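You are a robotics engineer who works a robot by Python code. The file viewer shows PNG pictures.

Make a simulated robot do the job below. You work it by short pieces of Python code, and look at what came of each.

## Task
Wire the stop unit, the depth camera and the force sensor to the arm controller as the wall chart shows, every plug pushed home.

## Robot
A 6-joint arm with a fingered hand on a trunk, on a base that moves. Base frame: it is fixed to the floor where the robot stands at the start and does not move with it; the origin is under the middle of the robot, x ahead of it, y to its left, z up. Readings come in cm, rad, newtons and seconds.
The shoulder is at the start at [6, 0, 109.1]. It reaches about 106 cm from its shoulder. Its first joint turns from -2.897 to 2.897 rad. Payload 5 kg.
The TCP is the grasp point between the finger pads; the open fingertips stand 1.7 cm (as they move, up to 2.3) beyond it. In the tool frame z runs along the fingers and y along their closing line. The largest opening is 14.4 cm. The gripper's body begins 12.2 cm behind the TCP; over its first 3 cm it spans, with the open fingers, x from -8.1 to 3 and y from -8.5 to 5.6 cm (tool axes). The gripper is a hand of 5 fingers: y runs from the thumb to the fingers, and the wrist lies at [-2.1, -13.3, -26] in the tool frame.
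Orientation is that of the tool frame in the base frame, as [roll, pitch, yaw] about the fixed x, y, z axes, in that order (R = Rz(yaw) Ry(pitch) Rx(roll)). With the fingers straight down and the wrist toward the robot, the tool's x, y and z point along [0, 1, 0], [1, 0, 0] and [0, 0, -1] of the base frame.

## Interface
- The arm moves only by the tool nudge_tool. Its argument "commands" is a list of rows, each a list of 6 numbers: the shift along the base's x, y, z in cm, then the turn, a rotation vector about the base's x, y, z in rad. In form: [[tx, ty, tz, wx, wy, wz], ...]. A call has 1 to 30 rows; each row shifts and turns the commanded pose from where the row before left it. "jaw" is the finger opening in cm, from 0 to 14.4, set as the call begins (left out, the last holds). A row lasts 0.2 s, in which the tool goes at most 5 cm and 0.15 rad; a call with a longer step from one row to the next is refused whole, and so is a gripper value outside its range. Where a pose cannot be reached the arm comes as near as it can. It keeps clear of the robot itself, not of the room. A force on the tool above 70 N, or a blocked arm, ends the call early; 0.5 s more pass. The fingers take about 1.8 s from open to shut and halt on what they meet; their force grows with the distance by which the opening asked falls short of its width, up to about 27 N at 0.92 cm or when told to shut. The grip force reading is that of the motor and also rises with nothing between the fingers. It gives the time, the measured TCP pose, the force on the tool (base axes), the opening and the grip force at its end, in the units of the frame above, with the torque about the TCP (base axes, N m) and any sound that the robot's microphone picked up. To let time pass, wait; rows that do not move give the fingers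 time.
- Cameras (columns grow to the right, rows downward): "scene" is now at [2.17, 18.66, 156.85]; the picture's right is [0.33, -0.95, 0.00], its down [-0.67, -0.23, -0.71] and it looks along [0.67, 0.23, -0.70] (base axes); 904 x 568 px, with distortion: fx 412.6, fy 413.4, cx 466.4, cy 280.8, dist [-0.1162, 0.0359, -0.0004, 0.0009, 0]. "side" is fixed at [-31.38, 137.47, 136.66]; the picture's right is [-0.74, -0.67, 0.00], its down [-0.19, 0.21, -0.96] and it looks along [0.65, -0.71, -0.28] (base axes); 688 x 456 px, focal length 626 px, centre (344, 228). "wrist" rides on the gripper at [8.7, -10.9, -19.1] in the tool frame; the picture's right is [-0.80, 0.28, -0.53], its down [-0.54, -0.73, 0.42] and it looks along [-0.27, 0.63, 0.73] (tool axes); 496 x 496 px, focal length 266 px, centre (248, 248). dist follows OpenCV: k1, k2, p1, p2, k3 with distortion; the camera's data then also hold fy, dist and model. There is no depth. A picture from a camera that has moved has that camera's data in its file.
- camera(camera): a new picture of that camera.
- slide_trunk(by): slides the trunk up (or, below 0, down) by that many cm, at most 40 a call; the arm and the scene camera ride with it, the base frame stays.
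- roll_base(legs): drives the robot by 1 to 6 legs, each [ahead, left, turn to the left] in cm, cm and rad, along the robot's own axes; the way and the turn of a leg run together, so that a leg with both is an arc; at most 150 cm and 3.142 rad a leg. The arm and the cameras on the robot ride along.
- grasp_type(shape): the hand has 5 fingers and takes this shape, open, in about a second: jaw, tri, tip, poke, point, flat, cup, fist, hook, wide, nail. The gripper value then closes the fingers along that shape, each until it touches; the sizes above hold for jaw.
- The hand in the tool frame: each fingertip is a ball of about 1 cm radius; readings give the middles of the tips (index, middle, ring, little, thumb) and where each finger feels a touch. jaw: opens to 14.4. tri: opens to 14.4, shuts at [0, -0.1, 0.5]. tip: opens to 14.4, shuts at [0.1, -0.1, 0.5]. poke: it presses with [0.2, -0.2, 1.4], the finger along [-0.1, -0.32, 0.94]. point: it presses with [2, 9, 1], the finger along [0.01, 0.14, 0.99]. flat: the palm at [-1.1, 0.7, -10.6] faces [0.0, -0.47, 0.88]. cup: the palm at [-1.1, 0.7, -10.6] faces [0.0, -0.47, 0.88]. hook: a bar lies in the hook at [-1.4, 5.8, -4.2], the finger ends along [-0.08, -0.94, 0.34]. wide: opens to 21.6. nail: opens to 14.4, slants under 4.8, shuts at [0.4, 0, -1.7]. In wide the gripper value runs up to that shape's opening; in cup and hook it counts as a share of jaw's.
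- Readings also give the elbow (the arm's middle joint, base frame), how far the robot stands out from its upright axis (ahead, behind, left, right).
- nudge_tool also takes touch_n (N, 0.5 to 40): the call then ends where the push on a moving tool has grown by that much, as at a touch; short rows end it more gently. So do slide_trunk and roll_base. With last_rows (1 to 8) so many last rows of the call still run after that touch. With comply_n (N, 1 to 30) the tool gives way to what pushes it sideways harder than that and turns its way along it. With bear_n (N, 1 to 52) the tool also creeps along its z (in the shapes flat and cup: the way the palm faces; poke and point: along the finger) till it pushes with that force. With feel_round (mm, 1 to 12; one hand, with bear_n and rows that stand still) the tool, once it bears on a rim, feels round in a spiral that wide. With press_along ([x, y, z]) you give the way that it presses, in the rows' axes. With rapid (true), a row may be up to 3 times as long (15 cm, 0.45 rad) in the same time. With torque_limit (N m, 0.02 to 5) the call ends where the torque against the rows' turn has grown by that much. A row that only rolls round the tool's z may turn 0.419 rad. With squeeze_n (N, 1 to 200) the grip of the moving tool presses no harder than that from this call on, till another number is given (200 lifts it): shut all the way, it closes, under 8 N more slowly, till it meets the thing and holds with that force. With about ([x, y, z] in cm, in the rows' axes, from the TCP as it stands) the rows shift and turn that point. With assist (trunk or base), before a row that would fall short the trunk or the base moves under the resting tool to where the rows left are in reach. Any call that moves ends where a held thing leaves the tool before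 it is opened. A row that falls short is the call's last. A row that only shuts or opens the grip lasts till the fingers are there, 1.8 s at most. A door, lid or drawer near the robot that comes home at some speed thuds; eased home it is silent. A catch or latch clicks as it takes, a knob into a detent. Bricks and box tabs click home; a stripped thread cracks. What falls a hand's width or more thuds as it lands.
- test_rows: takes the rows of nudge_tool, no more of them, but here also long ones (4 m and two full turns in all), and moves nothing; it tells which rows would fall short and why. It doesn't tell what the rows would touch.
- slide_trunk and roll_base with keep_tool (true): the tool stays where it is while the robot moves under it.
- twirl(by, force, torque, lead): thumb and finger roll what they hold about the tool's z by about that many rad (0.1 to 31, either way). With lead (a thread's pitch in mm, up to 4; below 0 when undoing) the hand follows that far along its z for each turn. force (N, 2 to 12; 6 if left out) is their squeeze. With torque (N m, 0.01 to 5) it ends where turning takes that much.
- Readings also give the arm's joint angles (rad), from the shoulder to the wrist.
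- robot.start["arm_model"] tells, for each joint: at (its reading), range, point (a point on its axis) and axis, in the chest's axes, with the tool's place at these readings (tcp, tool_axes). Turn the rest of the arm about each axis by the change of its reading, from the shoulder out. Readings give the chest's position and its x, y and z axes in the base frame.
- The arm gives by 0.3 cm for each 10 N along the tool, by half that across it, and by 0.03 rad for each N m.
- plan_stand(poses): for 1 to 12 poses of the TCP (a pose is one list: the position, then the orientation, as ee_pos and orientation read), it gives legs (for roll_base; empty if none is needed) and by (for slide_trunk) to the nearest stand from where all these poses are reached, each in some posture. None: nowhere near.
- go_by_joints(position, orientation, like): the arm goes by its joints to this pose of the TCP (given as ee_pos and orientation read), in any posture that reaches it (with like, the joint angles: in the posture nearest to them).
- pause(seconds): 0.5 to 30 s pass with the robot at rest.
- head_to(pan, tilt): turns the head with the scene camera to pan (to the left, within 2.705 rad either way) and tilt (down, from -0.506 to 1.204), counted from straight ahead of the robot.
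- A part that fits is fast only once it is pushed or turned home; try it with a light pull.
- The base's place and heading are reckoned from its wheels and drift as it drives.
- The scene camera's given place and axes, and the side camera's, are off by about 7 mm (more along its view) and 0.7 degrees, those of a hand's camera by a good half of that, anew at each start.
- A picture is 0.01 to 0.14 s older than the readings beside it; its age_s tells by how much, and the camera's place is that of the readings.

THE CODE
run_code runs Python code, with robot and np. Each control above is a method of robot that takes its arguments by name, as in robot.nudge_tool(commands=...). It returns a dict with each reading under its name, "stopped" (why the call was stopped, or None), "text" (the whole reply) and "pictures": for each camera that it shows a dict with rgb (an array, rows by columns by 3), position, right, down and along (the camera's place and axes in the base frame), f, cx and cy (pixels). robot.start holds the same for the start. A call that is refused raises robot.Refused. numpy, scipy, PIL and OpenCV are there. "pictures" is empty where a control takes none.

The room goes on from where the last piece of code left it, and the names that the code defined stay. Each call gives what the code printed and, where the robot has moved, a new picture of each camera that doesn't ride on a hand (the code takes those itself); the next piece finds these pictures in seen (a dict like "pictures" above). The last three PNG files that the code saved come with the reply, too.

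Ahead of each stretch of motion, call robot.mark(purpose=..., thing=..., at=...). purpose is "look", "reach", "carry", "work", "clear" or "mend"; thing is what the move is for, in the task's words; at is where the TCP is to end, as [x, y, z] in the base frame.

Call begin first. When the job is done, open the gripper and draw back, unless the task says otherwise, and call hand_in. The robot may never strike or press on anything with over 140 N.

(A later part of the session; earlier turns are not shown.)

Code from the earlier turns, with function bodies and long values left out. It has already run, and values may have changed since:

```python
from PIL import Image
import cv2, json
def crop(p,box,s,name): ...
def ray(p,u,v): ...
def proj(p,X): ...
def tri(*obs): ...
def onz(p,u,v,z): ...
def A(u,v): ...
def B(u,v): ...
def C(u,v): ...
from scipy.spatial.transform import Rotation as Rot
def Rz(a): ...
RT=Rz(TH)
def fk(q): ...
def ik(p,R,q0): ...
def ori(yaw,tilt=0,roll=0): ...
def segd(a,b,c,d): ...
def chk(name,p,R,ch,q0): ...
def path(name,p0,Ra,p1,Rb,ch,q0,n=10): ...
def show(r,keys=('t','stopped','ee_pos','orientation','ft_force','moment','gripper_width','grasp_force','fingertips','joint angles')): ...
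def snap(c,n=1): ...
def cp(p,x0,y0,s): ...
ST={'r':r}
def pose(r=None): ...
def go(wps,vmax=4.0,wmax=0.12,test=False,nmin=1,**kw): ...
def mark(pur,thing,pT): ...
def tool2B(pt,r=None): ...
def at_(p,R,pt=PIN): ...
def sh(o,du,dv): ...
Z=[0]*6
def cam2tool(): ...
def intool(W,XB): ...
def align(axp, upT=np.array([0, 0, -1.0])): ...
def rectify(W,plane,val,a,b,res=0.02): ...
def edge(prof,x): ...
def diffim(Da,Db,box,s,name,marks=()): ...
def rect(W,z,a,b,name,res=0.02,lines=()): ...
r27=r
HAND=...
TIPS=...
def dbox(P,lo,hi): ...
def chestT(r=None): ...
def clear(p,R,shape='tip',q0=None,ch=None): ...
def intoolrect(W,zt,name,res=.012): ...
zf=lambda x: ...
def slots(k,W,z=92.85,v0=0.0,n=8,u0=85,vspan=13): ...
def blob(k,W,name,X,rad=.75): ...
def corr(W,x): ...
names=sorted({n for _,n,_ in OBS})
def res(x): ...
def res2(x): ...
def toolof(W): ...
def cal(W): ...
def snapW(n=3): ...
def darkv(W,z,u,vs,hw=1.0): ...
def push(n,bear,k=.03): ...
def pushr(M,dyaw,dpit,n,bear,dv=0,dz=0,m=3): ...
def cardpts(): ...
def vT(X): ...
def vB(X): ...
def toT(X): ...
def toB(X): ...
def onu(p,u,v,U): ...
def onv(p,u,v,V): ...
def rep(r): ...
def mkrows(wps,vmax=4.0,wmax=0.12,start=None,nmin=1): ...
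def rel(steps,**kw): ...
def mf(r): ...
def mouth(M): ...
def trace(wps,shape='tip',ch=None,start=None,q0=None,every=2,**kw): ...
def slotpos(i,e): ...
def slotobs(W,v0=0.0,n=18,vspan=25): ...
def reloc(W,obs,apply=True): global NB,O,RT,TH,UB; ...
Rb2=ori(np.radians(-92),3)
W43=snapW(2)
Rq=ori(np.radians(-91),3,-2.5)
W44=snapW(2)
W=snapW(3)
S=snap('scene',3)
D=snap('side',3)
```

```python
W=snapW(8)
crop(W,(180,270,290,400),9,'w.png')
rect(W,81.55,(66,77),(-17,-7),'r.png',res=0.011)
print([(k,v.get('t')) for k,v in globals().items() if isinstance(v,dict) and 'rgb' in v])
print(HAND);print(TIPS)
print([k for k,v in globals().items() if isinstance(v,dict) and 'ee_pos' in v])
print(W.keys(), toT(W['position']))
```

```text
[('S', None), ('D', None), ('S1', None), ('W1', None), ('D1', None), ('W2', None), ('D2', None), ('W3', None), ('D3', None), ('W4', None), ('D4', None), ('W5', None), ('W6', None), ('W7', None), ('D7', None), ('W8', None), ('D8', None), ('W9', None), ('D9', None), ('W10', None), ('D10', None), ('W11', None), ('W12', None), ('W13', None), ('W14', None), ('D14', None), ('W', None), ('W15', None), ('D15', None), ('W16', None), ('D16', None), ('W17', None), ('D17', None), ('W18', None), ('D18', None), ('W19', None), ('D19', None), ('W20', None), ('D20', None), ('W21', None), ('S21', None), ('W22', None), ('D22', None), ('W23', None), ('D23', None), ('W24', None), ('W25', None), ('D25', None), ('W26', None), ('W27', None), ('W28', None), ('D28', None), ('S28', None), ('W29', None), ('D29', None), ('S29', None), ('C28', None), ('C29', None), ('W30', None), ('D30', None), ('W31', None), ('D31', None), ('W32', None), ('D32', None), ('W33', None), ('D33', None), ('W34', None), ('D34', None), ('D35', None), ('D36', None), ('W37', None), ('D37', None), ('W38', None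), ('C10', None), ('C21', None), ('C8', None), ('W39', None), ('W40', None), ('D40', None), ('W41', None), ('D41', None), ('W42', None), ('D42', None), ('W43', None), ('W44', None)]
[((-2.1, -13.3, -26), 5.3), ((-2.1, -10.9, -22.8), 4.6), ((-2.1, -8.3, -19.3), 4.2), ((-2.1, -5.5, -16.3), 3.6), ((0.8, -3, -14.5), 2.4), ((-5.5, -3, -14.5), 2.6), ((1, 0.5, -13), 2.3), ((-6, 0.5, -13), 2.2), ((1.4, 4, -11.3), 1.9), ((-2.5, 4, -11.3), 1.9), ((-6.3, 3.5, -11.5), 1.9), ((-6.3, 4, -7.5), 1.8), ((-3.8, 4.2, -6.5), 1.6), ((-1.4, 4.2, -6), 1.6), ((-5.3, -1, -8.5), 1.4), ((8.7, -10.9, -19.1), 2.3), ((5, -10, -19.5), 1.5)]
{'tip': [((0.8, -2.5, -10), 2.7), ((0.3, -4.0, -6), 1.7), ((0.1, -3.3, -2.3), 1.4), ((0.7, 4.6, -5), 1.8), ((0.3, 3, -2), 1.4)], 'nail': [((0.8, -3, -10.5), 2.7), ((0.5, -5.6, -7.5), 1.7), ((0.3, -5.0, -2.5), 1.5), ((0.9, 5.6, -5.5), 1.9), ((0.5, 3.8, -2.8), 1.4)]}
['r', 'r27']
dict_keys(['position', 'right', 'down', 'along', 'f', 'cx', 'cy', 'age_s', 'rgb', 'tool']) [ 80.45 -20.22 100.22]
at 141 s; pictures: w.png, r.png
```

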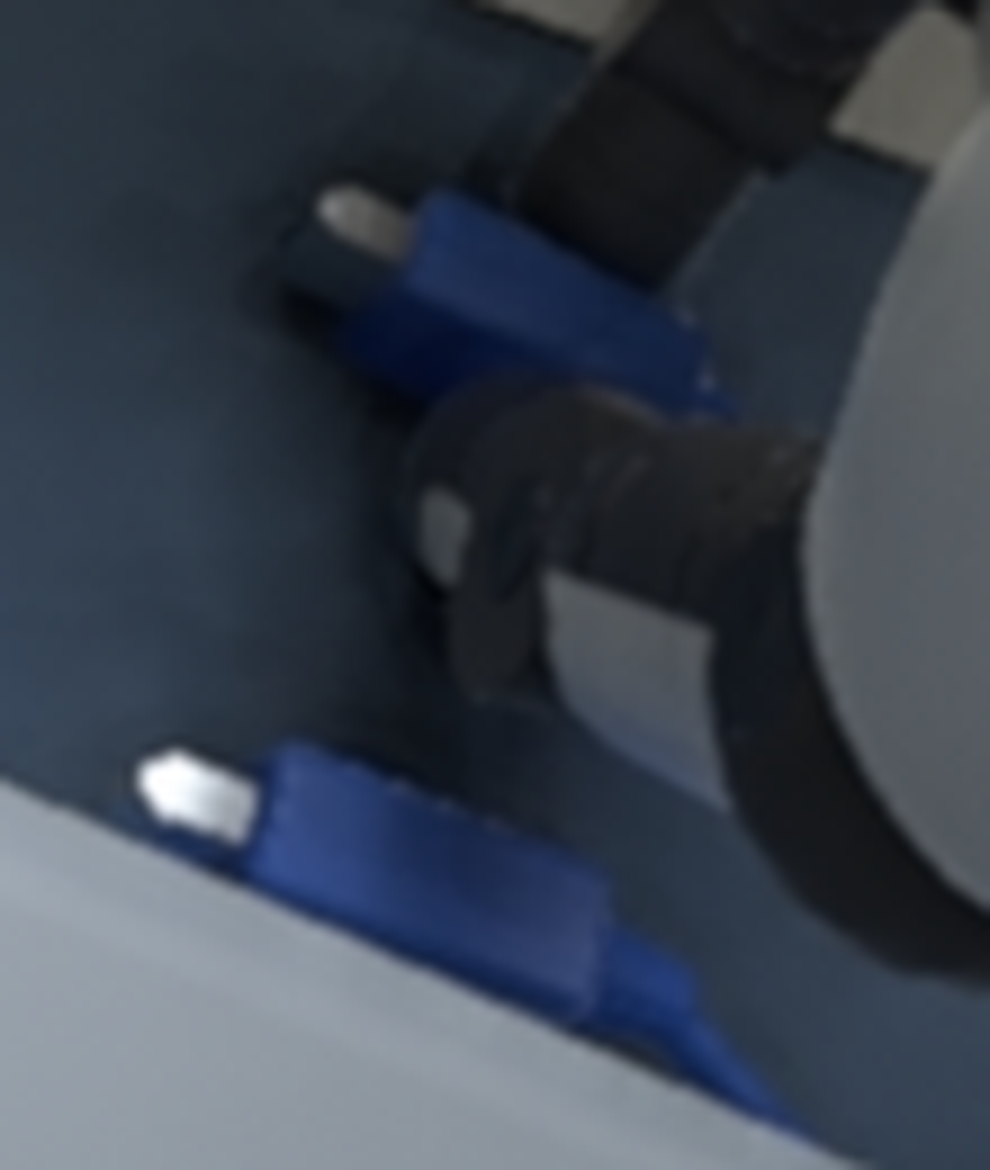

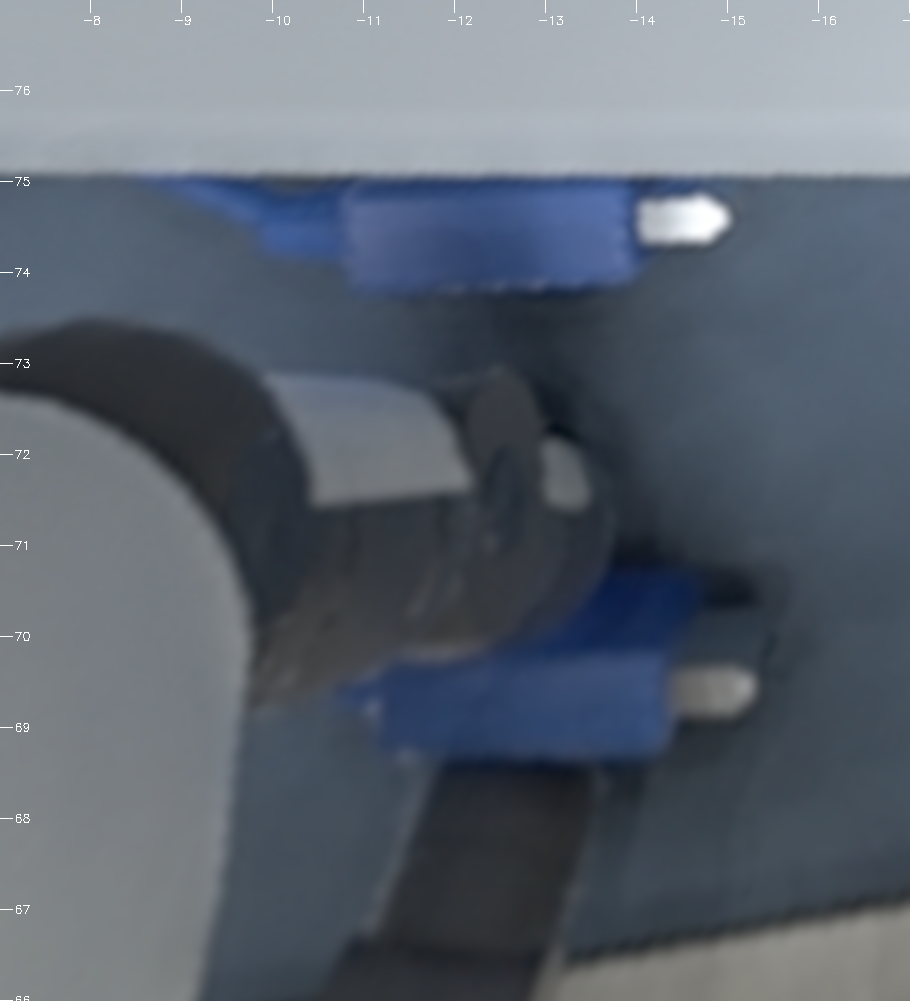

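```python
ims=[]
for k in ['W39','W40','W41','W42','W43','W44']:
    w=globals()[k]; t,Rb=toolof(w)
    print(k,toT(t).round(2),(RT.T@Rb)[:,2].round(2),np.degrees(np.arctan2((RT.T@Rb)[1,0],(RT.T@Rb)[0,0])).round(1),toT(w['position']).round(1))
    ims.append(rect(w,81.5,(65,77),(-17,-6),None,res=0.022))
Image.fromarray(np.concatenate([np.concatenate(ims[:3],1),np.concatenate(ims[3:],1)],0)).save('r.png')
```

```text
W39 [72.85 -4.07 93.05] [ 0.09 -0.01 -1.  ] -8.3 [ 81.3   5.4 112.4]
W40 [ 70.26 -12.24  85.31] [ 0.   -0.06 -1.  ] -90.1 [ 80.9 -19.8 104.4]
W41 [ 67.81 -12.44  82.84] [ 0.   -0.06 -1.  ] -89.9 [ 78.4 -20.  101.9]
W42 [ 67.15 -12.41  82.92] [ 0.   -0.06 -1.  ] -89.9 [ 77.8 -20.  102. ]
W43 [ 68.67 -12.14  81.76] [-0.   -0.06 -1.  ] -91.9 [ 79.  -20.  100.9]
W44 [ 69.29 -12.32  81.58] [-0.04 -0.05 -1.  ] -91.3 [ 80.4 -20.2 100.2]
at 141 s; pictures: r.png
```

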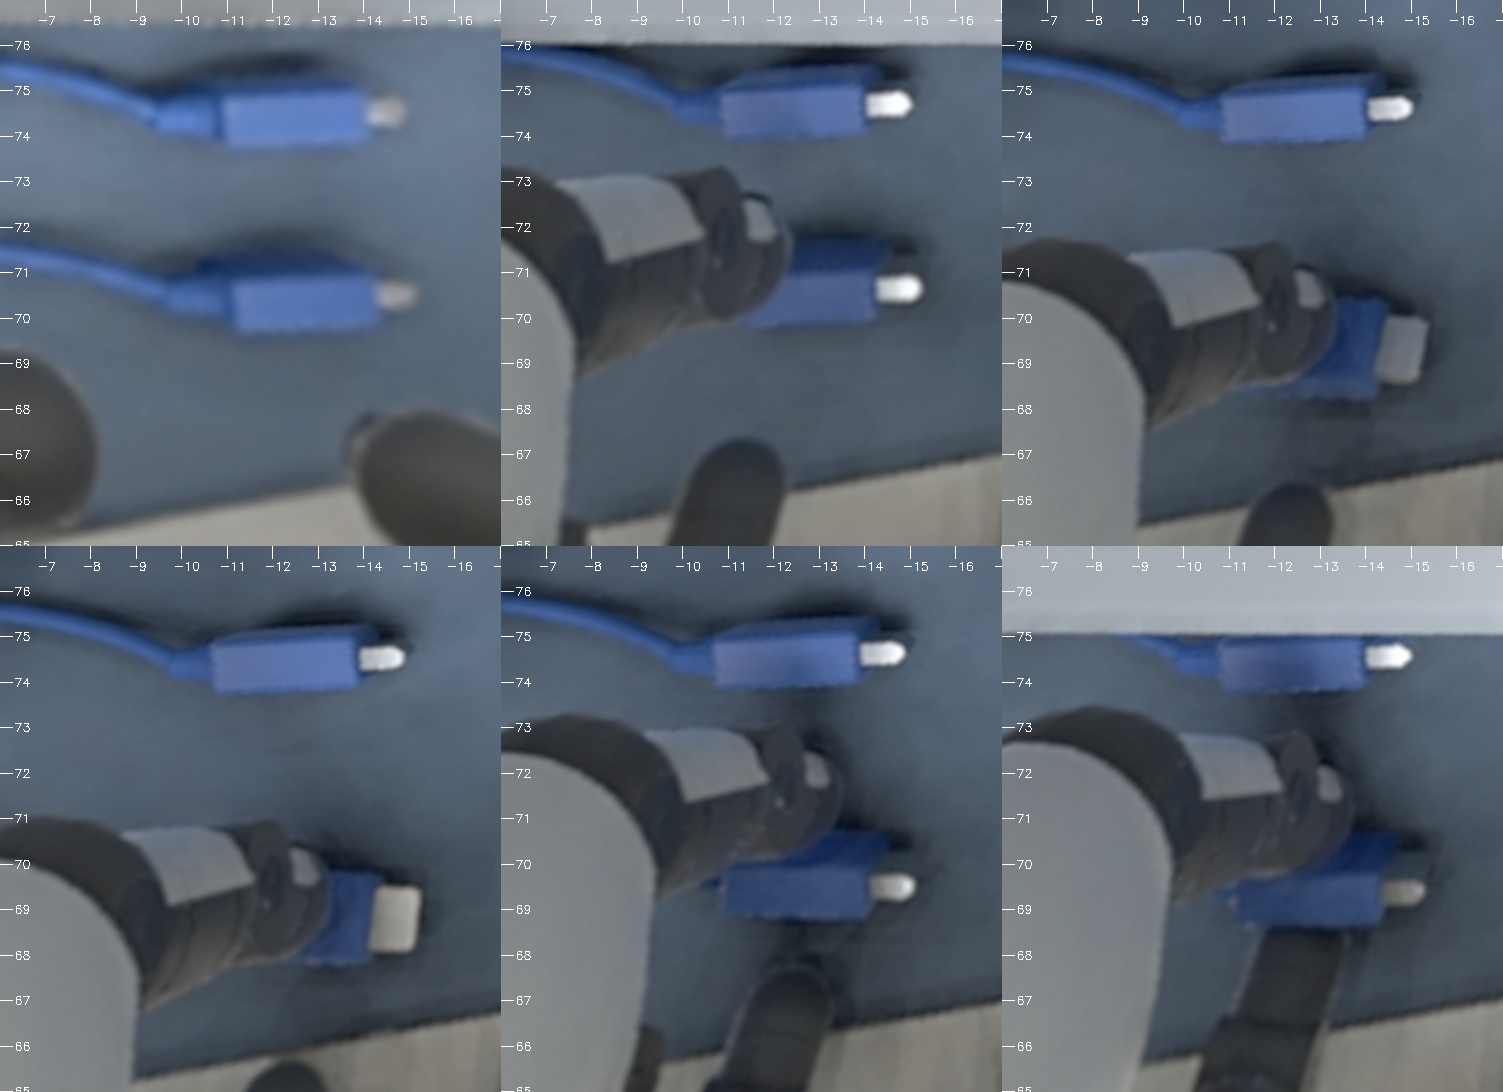

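```python
ks=['W%d'%i for i in range(2,39) if 'W%d'%i in globals()]
ims=[]
for k in ks:
    w=globals()[k]; t,Rb=toolof(w)
    im=Image.fromarray((255*(w['rgb']/255.)**.6).astype(np.uint8)).crop((180,230,320,370)).resize((280,280),Image.LANCZOS);im=np.array(im)
    cv2.putText(im,k+' z%.1f'%toT(t)[2],(3,14),0,.5,(255,255,0),1);ims.append(im)
while len(ims)%6: ims.append(ims[0]*0)
Image.fromarray(np.concatenate([np.concatenate(ims[i:i+6],1) for i in range(0,len(ims),6)],0)).save('r.png')
print(r27['text'])
print(robot.start['text'][:3000])
```

```text
t: 71.6
ee_pos: [65.71, 80.73, 81.73]
orientation: [-3.139, -0.142, 2.298]
ft_force: [-0.9, 0.1, 1.5]
mean force: [-0.19, -0.24, 1.42]
moment: [0.02, 0.0, -0.02]
gripper_width: 0.96
grasp_force: 7.0
shape: tip
fingertips: [[0.16, 1.41, 0.65], [-1.21, -0.56, -7.79], [-3.48, -0.96, -8.79], [-5.2, -1.02, -9.65], [0.03, -1.74, 0.38]]
touch: [[0.09, 0.62, 0.78], -, -, -, [-0.02, -0.86, 0.71]]
joint angles: [-0.604, 1.264, 0.0, 0.831, 0.316, 0.524, -0.562]
elbow: [28.51, 46.41, 124.72]
joints allow a turn about the tool's z of: [0.0, -0.349]
trunk travel left (down, up): [-58.5, 0.5]
robot x, y, heading: [-6.7, 26.94, -0.003]
stands out: [81.2, 31.9, 59.1, 31.9]
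chest position: [-6.4, 27.17, 117.42]
chest axes: [[1.0, -0.0071, -0.0015], [0.0071, 1.0, -0.0019], [0.0016, 0.0018, 1.0]]
head pan, tilt: [0.332, 0.782]
t: 0.0
ee_pos: [9.88, 44.51, 109.88]
orientation: [3.14, 0.002, 1.57]
ft_force: [-0.7, 0.6, -0.1]
moment: [0.0, -0.04, -0.03]
gripper_width: 14.38
grasp_force: 0.1
shape: jaw
fingertips: [[0.92, 8.11, 0.5], [-1.55, 8.19, 0.6], [-3.96, 8.31, -0.02], [-6.11, 7.96, -2.58], [0.01, -8.33, 0.33]]
joint angles: [-1.791, -0.026, 0.0, 1.902, -1.173, 1.751, 1.388]
elbow: [5.22, 2.66, 144.65]
trunk travel left (down, up): [-50.0, 9.0]
robot x, y, heading: [-0.11, 0.33, 0.003]
stands out: [31.9, 31.9, 55.1, 31.9]
chest position: [0.06, 0.15, 109.13]
chest axes: [[1.0, 0.0, 0.0005], [0.0, 1.0, -0.0015], [-0.0005, 0.0015, 1.0]]
head pan, tilt: [0.332, 0.782]
at 141 s; pictures: r.png
```

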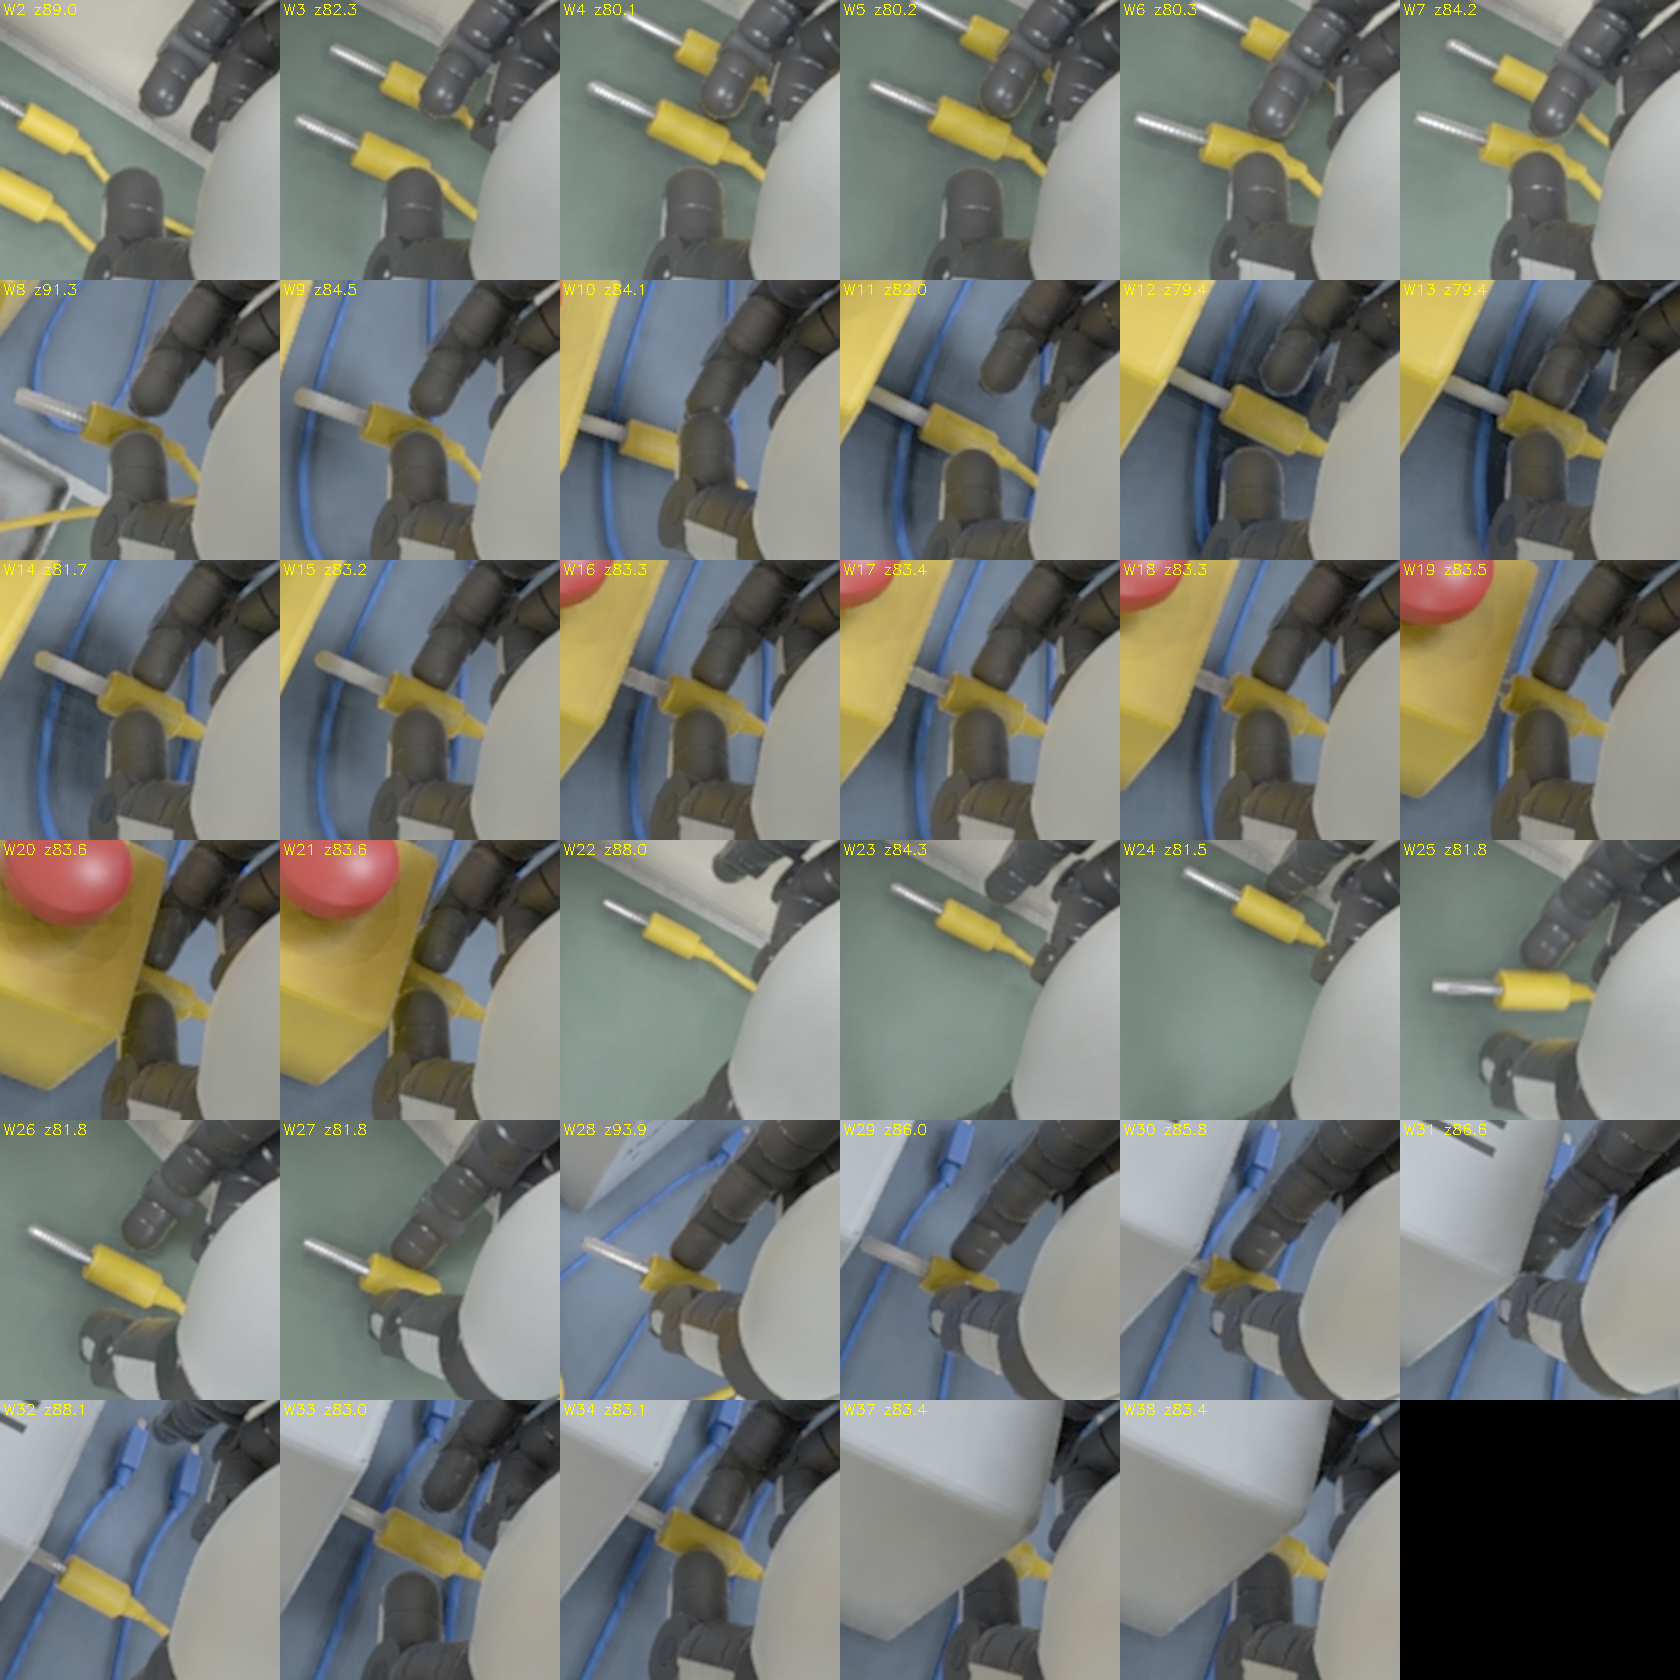

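```python
TH_=np.array([0.08,-1.6,0.3])
Rr=ori(np.radians(-91),3,15)
for c in [(69.17,-12.4,83.0),(69.17,-12.4,82.67),(70.8,-12.4,82.9),(71.95,-12.4,82.15)]:
    p,R=at_(c,Rr,TH_);print(p.round(2),(p+R@[0.1,1.55,0.55]).round(2),clear(p,R,'tip'))
R0=ori(np.radians(-91),3,0)
p,R=at_((72.6,-12.4,81.3),R0,TH_);print(p.round(2),clear(p,R,'tip'))
print(clear(*pose(),'tip'))
go([at_((70.9,-12.4,82.5),ori(np.radians(-91),3,3),TH_),at_((69.2,-12.4,83.2),Rr,TH_)],test=True)
```

```text
[ 67.55 -12.28  82.87] [ 66.19 -12.38  81.94] (array([-0.26,  0.93,  0.  ,  1.37, -0.48,  1.45,  2.74]), np.float64(0.0), (np.float64(3.2), 8), (np.float64(6.8), 18), np.float64(16.5))
[ 67.55 -12.28  82.54] [ 66.19 -12.38  81.61] (array([-0.26,  0.93,  0.  ,  1.37, -0.48,  1.45,  2.74]), np.float64(0.0), (np.float64(3.2), 8), (np.float64(6.8), 18), np.float64(16.5))
[ 69.18 -12.28  82.77] [ 67.82 -12.38  81.84] (array([-0.27,  0.97,  0.  ,  1.29, -0.5 ,  1.5 ,  2.72]), np.float64(0.0), (np.float64(3.2), 8), (np.float64(5.2), 18), np.float64(14.9))
[ 70.33 -12.28  82.02] [ 68.97 -12.38  81.09] (array([-0.27,  1.01,  0.  ,  1.23, -0.51,  1.52,  2.71]), np.float64(0.0), (np.float64(3.4), 20), (np.float64(4.1), 18), np.float64(13.8))
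[ 71.   -12.28  81.6 ] (array([-0.13,  2.62,  0.  , -1.54, -2.5 ,  4.58,  3.49]), np.float64(0.0), (np.float64(1.5), 22), (np.float64(1.6), 3), np.float64(5.9))
(array([-0.13,  2.63,  0.  , -1.57, -0.44,  1.78,  5.57]), np.float64(0.0), (np.float64(2.3), 22), (np.float64(1.9), 3), np.float64(6.7))
5 every row is in reach
fingertips at the last pose, as now bent (base frame): [[66.7, 8.5, 82.2], [65.7, 10.1, 91.1], [65.1, 12.5, 92.0], [64.6, 14.1, 92.7], [69.4, 9.4, 83.2]]
at 141 s; pictures: scene, side
```

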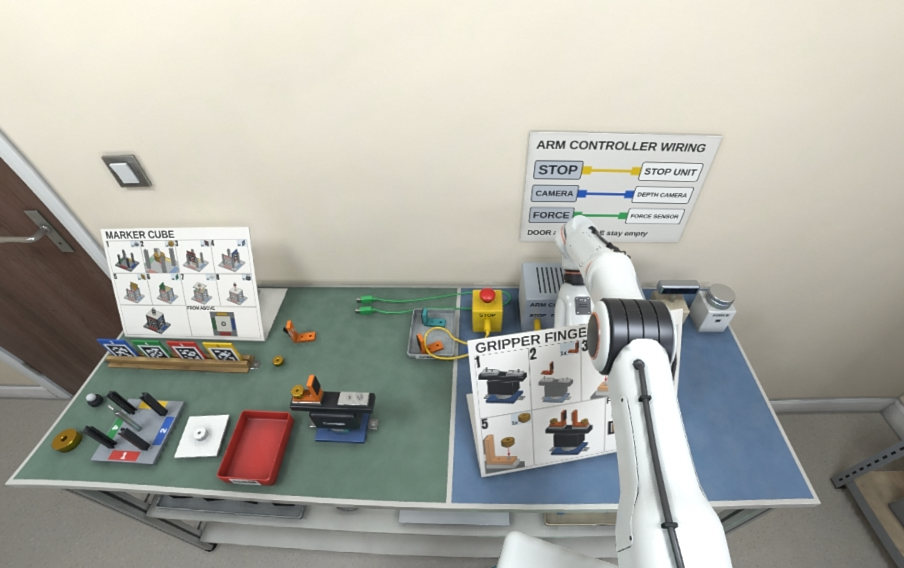

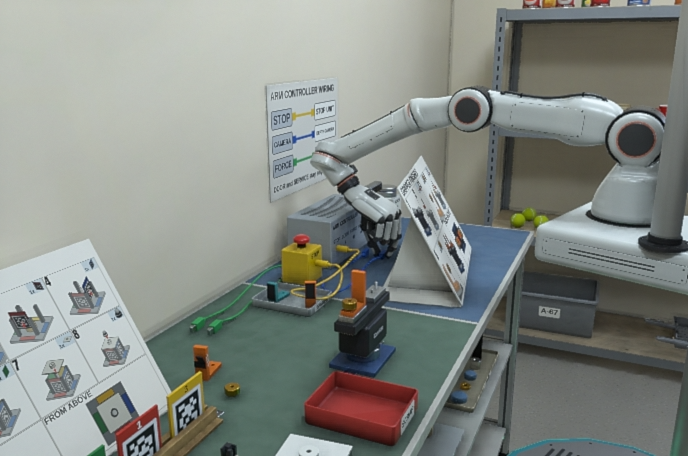

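```python
go([at_((70.9,-12.4,82.5),ori(np.radians(-91),3,3),TH_),at_((69.2,-12.4,83.2),Rr,TH_),at_((71.95,-12.4,82.15),Rr,TH_),at_((72.7,-12.4,81.3),ori(np.radians(-91),3,-2),TH_)],test=True)
```

```text
8 every row is in reach
fingertips at the last pose, as now bent (base frame): [[69.9, 9.6, 81.2], [71.5, 11.9, 89.8], [71.1, 14.3, 90.7], [70.8, 16.0, 91.3], [72.8, 10.4, 81.3]]
at 141 s; pictures: scene, side
```

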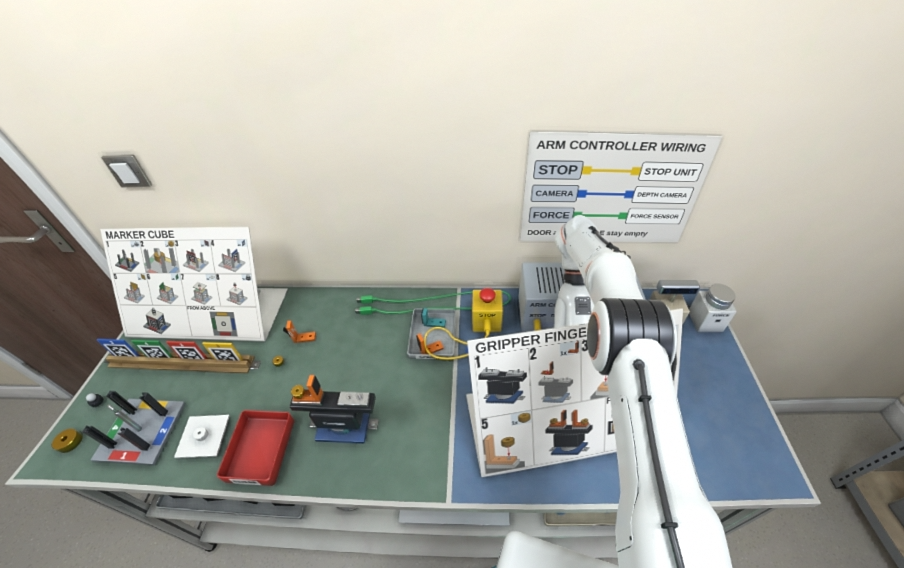

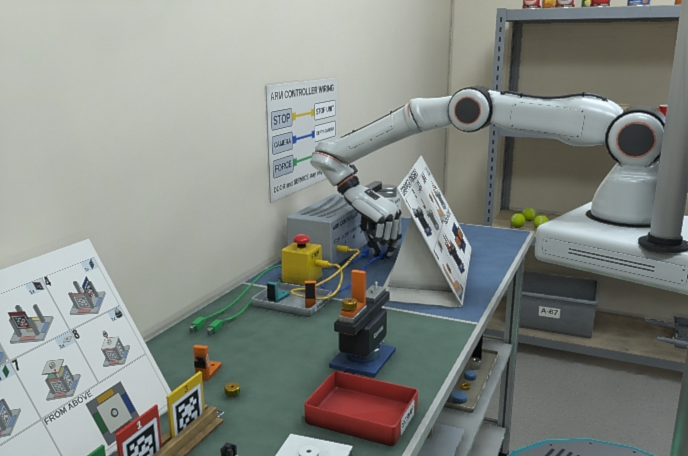

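```python
def ik(p,R,q0):
    idx=[0,1,3,4,5,6]
    def f(x):
        q=np.zeros(7);q[idx]=x;a,b,_=fk(q)
        return np.r_[(a-p)/30,Rot.from_matrix(b@R.T).as_rotvec()]
    x=np.array(q0,float)[idx]
    for _ in range(60):
        e=f(x)
        if np.linalg.norm(e)<1e-4: break
        J=np.array([(f(x+1e-5*np.eye(6)[i])-e)/1e-5 for i in range(6)]).T
        d=-np.linalg.solve(J.T@J+1e-3*np.eye(6),J.T@e);x=x+d*min(1,.2/np.abs(d).max())
    q=np.zeros(7);q[idx]=x
    return q,float(np.linalg.norm(f(x)))
print(clear(*pose(),'tip'))
wps=[at_((70.95,-12.4,82.6),ori(np.radians(-91),3,2),TH_),at_((70.3,-12.4,83.15),ori(np.radians(-91),3,8),TH_),at_((69.2,-12.4,83.15),Rr,TH_)]
mark('mend','blue plug, to tip it flat',wps[-1][0])
rows=[Z]*3+mkrows(wps,vmax=1.0,wmax=0.08)
r=rep(robot.nudge_tool(commands=rows,jaw=2.1,squeeze_n=200))
W45=snapW(4);rect(W45,81.6,(65,77),(-17,-7),'r.png',res=0.014);crop(W45,(150,230,330,410),5,'w.png')
```

```text
(array([-0.13,  0.68,  0.  ,  1.98,  2.33,  0.18,  3.7 ]), 0.0, (np.float64(3.6), 20), (np.float64(1.9), 3), np.float64(6.7))
t 143.4 TCP [ 67.5  -12.15  83.04] yaw -91.7 z [ 0.25 -0.06 -0.96] F [-1.2  -0.14  0.1 ] M [ 0.01 -0.04  0.04] w 1.91 g 0.0
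   tips [0.08, 1.99, 0.61] [-0.04, -2.19, 0.43] = [ 65.73 -12.24  81.95] [ 69.73 -12.17  83.18] q [-0.262, 0.925, 0.0, 1.368, -0.487, 1.464, 2.731]
at 143 s; pictures: scene, side, r.png, w.png
```

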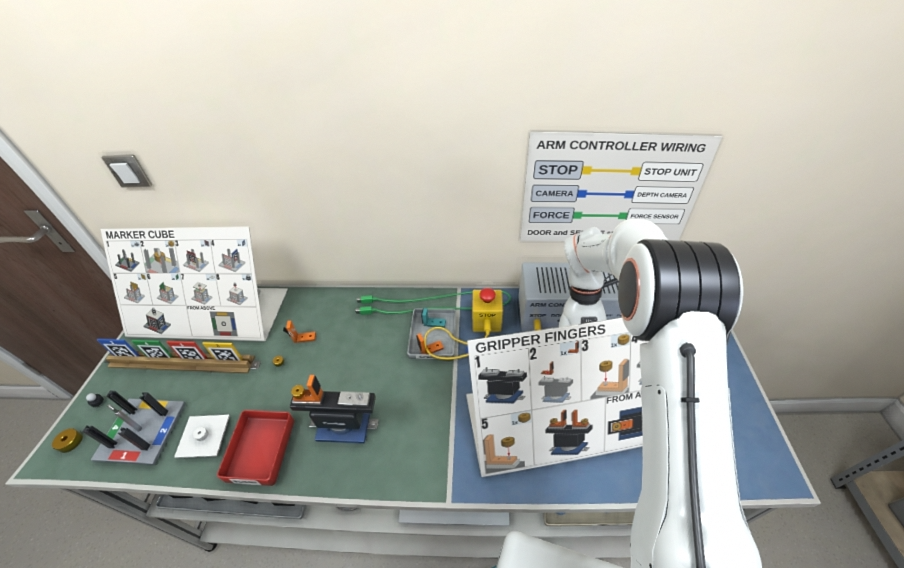

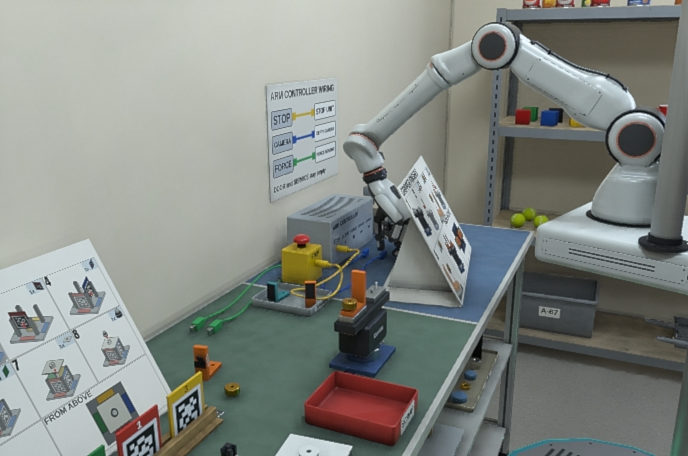

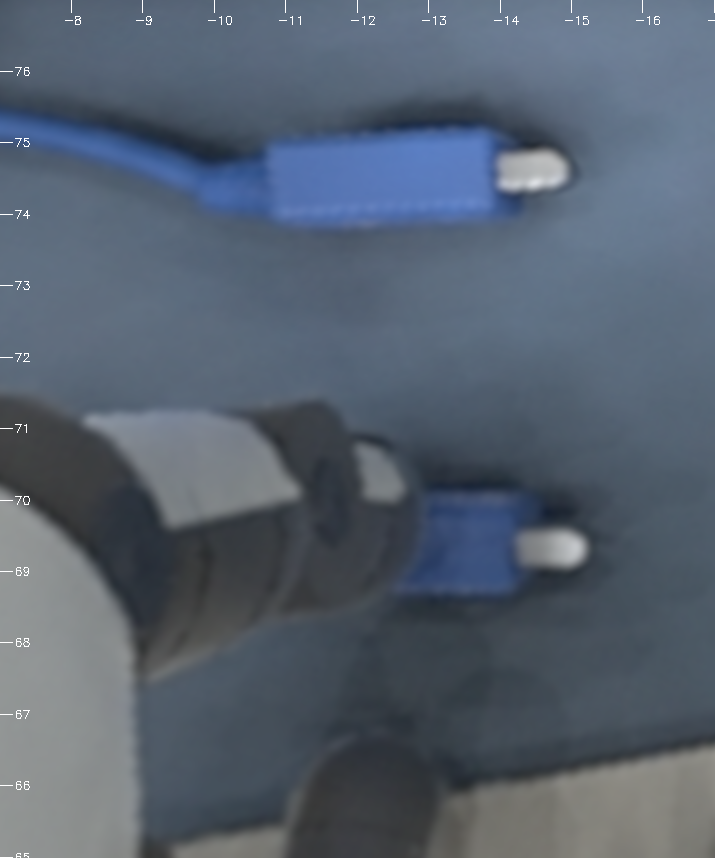

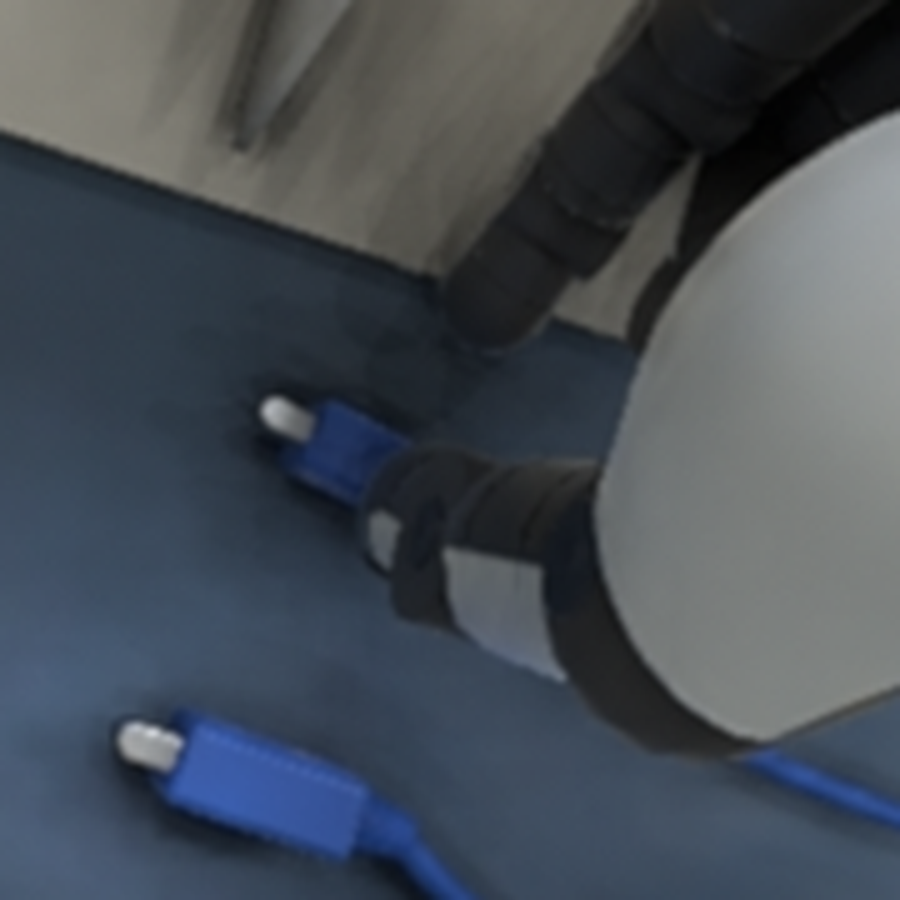

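```python
print(clear(*pose(),'tip'))
TH_=np.array([-0.02,-1.84,0.4]);Rr=ori(np.radians(-91.5),3,13.5)
p1,_=at_((69.22,-12.45,82.95),Rr,TH_)
rows=mkrows([(p1,Rr)],vmax=.3,nmin=2)+[list(vB([0,0,-.08]))+[0,0,0]]*6+[Z]*2
r=rep(robot.nudge_tool(commands=[[float(x) for x in q] for q in rows],jaw=1.4,touch_n=1.5));print(mf(r))
W46=snapW(4);rect(W46,81.6,(65,73),(-17,-8),'r.png',res=0.012)
```

```text
(array([-0.09,  0.65,  0.  ,  2.23,  2.65,  0.75,  3.03]), 0.0, (np.float64(3.4), 8), (np.float64(6.9), 18), np.float64(16.5))
t 144.6 TCP [ 67.33 -12.38  82.9 ] yaw -92.0 z [ 0.24 -0.05 -0.97] F [ 0.44  0.07 -0.4 ] M [ 0.02 -0.01  0.01] w 1.31 g 0.1
   tips [0.07, 1.61, 0.49] [0.0, -1.93, 0.45] = [ 65.88 -12.44  82.05] [ 69.31 -12.45  82.92] q [-0.255, 0.941, 0.0, 1.346, -0.494, 1.496, 2.714]
   > stopped in row 4: the force on the tool changed by as much as was asked; the commanded pose now lies on the row's line, as far along as the tool got
[ 0.44  0.07 -0.4 ]
at 145 s; pictures: scene, side, r.png
```

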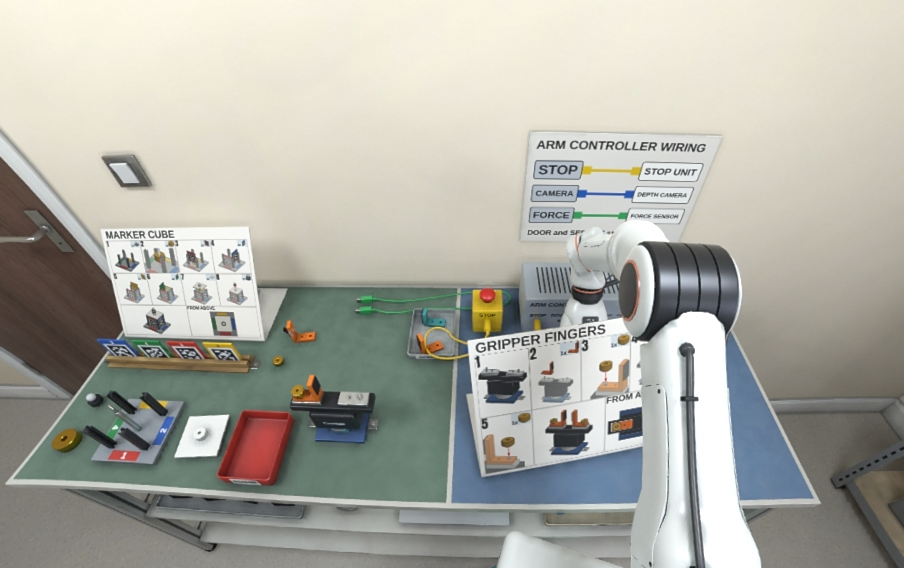

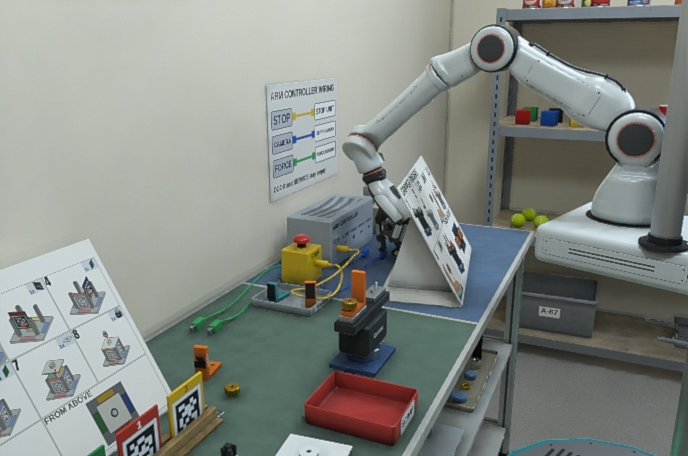

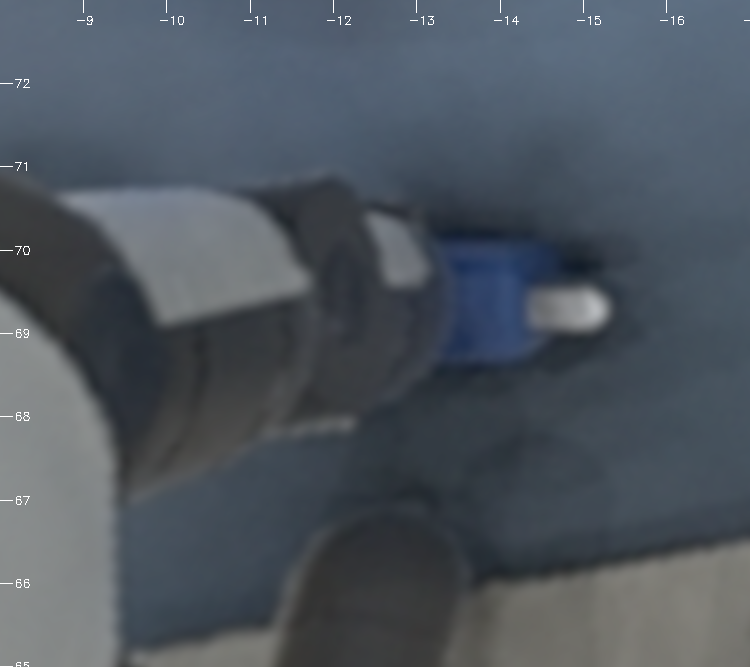

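```python
print(robot.start['arm_model'].keys() if isinstance(robot.start['arm_model'],dict) else robot.start['arm_model'])
import types
used=set()
for k,v in list(globals().items()):
    if isinstance(v,types.FunctionType) and v.__globals__ is globals():
        def names(c):
            s=set(c.co_names)
            for x in c.co_consts:
                if isinstance(x,types.CodeType): s|=names(x)
            return s
        used|={n for n in names(v.__code__) if n in globals() and not callable(globals()[n]) and not isinstance(globals()[n],types.ModuleType)}
print(sorted(used))
```

```text
dict_keys(['at', 'range', 'point', 'axis', 'slides', 'tcp', 'tool_axes'])
['AX', 'CAL', 'CP', 'D', 'FT', 'HAND', 'LOB', 'NB', 'O', 'OB', 'OBS', 'PT', 'R0', 'RG', 'RT', 'S', 'ST', 'T0', 'TH', 'TIP', 'TIPS', 'UB', 'allv', 'at', 'cRT', 'cTL', 'cTR', 'cpT', 'line', 'robot', 'vk', 'x']
at 145 s; pictures: none, as the robot has not moved
```

```python
ta=np.array(robot.start['arm_model']['tool_axes'],float)
cp_,cR=chestT();p,R=pose()
for cand in (ta,ta.T):
    R0=cand;a,b,_=fk(np.array(ST['r']['joint angles']));print(np.degrees(Rot.from_matrix((cR@b)@R.T).magnitude()))
best=min((ta,ta.T),key=lambda c:(globals().__setitem__('R0',c),Rot.from_matrix((cR@fk(np.array(ST['r']['joint angles']))[1])@R.T).magnitude())[1]);R0=best
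print(clear(*pose(),'tip'))
DN=[0,0,-1]
r=rel([[-.08,0,-.15],[0,0,-.1]]+[[0,0,0]]*6,bear_n=2.5,press_along=DN);print(mf(r))
W47=snapW(4);rect(W47,81.6,(65,73),(-17,-8),'r.png',res=0.012)
```

```text
0.25438121850278095
0.08856915674480496
(array([-0.26,  0.94,  0.  ,  1.35, -0.49,  1.49,  2.72]), 0.0, (np.float64(3.1), 8), (np.float64(6.9), 18), np.float64(16.1))
t 146.3 TCP [ 67.2  -12.62  82.81] yaw -92.1 z [ 0.23 -0.06 -0.97] F [ 0.7  -0.12  3.  ] M [-0.05 -0.05  0.  ] w 1.47 g 0.0
   tips [0.07, 1.61, 0.49] [0.09, -1.9, 0.39] = [ 65.75 -12.68  81.96] [ 69.14 -12.78  82.88] q [-0.255, 0.946, 0.0, 1.34, -0.496, 1.501, 2.714]
   > touch: [-, -, -, -, [-0.25, -1.76, 1.41]]
[0.6  0.06 2.8 ]
at 146 s; pictures: scene, side, r.png
```

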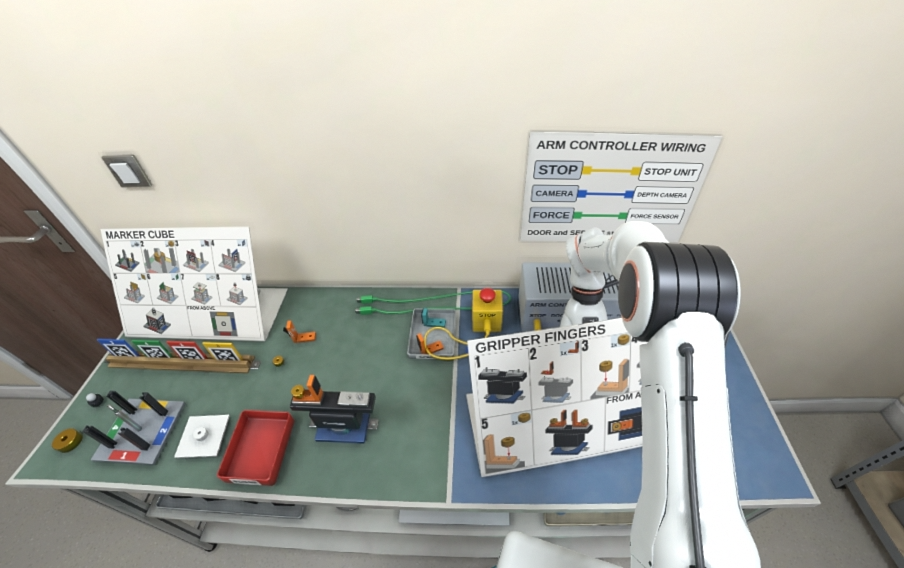

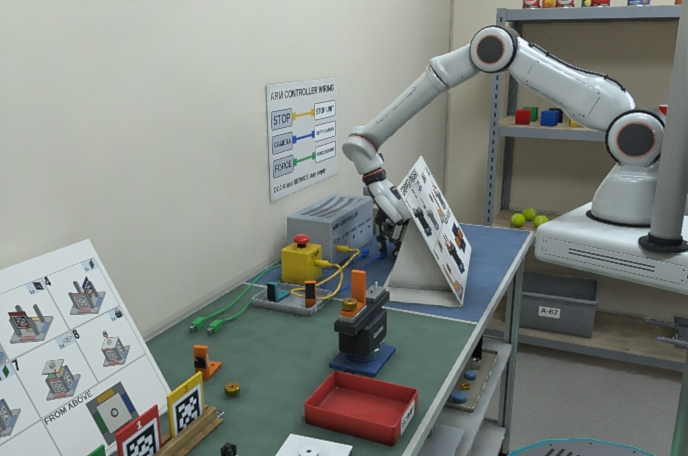

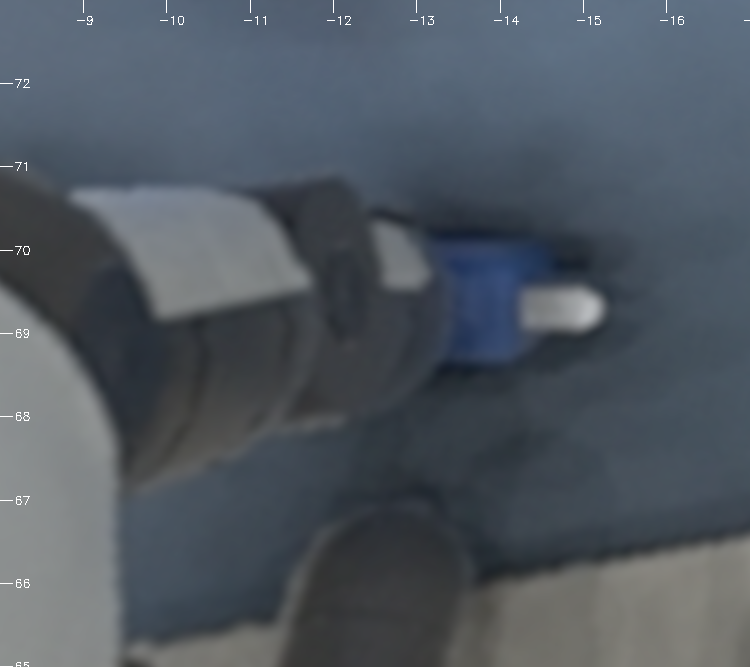

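```python
def arc(s0=.7,wp=1.78,t=1.2,r=1.0):
    out=[]
    for a in np.radians(np.linspace(0,90,91)):
        b=min(a,(t-s0)/r);s=s0+r*b
        out.append([wp*np.sin(a)-s*np.cos(a)+r*np.sin(b),wp*np.cos(a)+s*np.sin(a)+r*np.cos(b)])
    return np.array(out)
A_=arc();idx=[0,4,10,17,24,31,38,44,50,54]
st=[[d[0],0,d[1]] for d in np.diff(A_[idx],axis=0)]
mark('mend','blue plug, to tip it flat',pose()[0]+[3,0,-.7])
r=rel(st+[[0,0,0]]*2,bear_n=2.5,press_along=DN);print(mf(r),toT(tool2B(r['touch'][4])) if not isinstance(r['touch'][4],str) and r['touch'][4] is not None else None)
W48=snapW(4);rect(W48,81.4,(65,75),(-17,-8),'r.png',res=0.012)
```

```text
t 148.8 TCP [ 69.19 -12.5   82.36] yaw -92.1 z [ 0.23 -0.06 -0.97] F [-0.1   0.03  0.5 ] M [0.03 0.01 0.04] w 1.52 g 0.1
   tips [0.07, 1.61, 0.49] [0.09, -1.9, 0.39] = [ 67.74 -12.56  81.52] [ 71.13 -12.66  82.42] q [-0.258, 1.005, 0.0, 1.241, -0.517, 1.559, 2.691]
Traceback (most recent call last):
  File "code89", line 10, in <module>
    r=rel(st+[[0,0,0]]*2,bear_n=2.5,press_along=DN);print(mf(r),toT(tool2B(r['touch'][4])) if not isinstance(r['touch'][4],str) and r['touch'][4] is not None else None)
                                                                                                             ~^^^^^^^^^
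KeyError: 'touch'
at 149 s; pictures: scene, side
```

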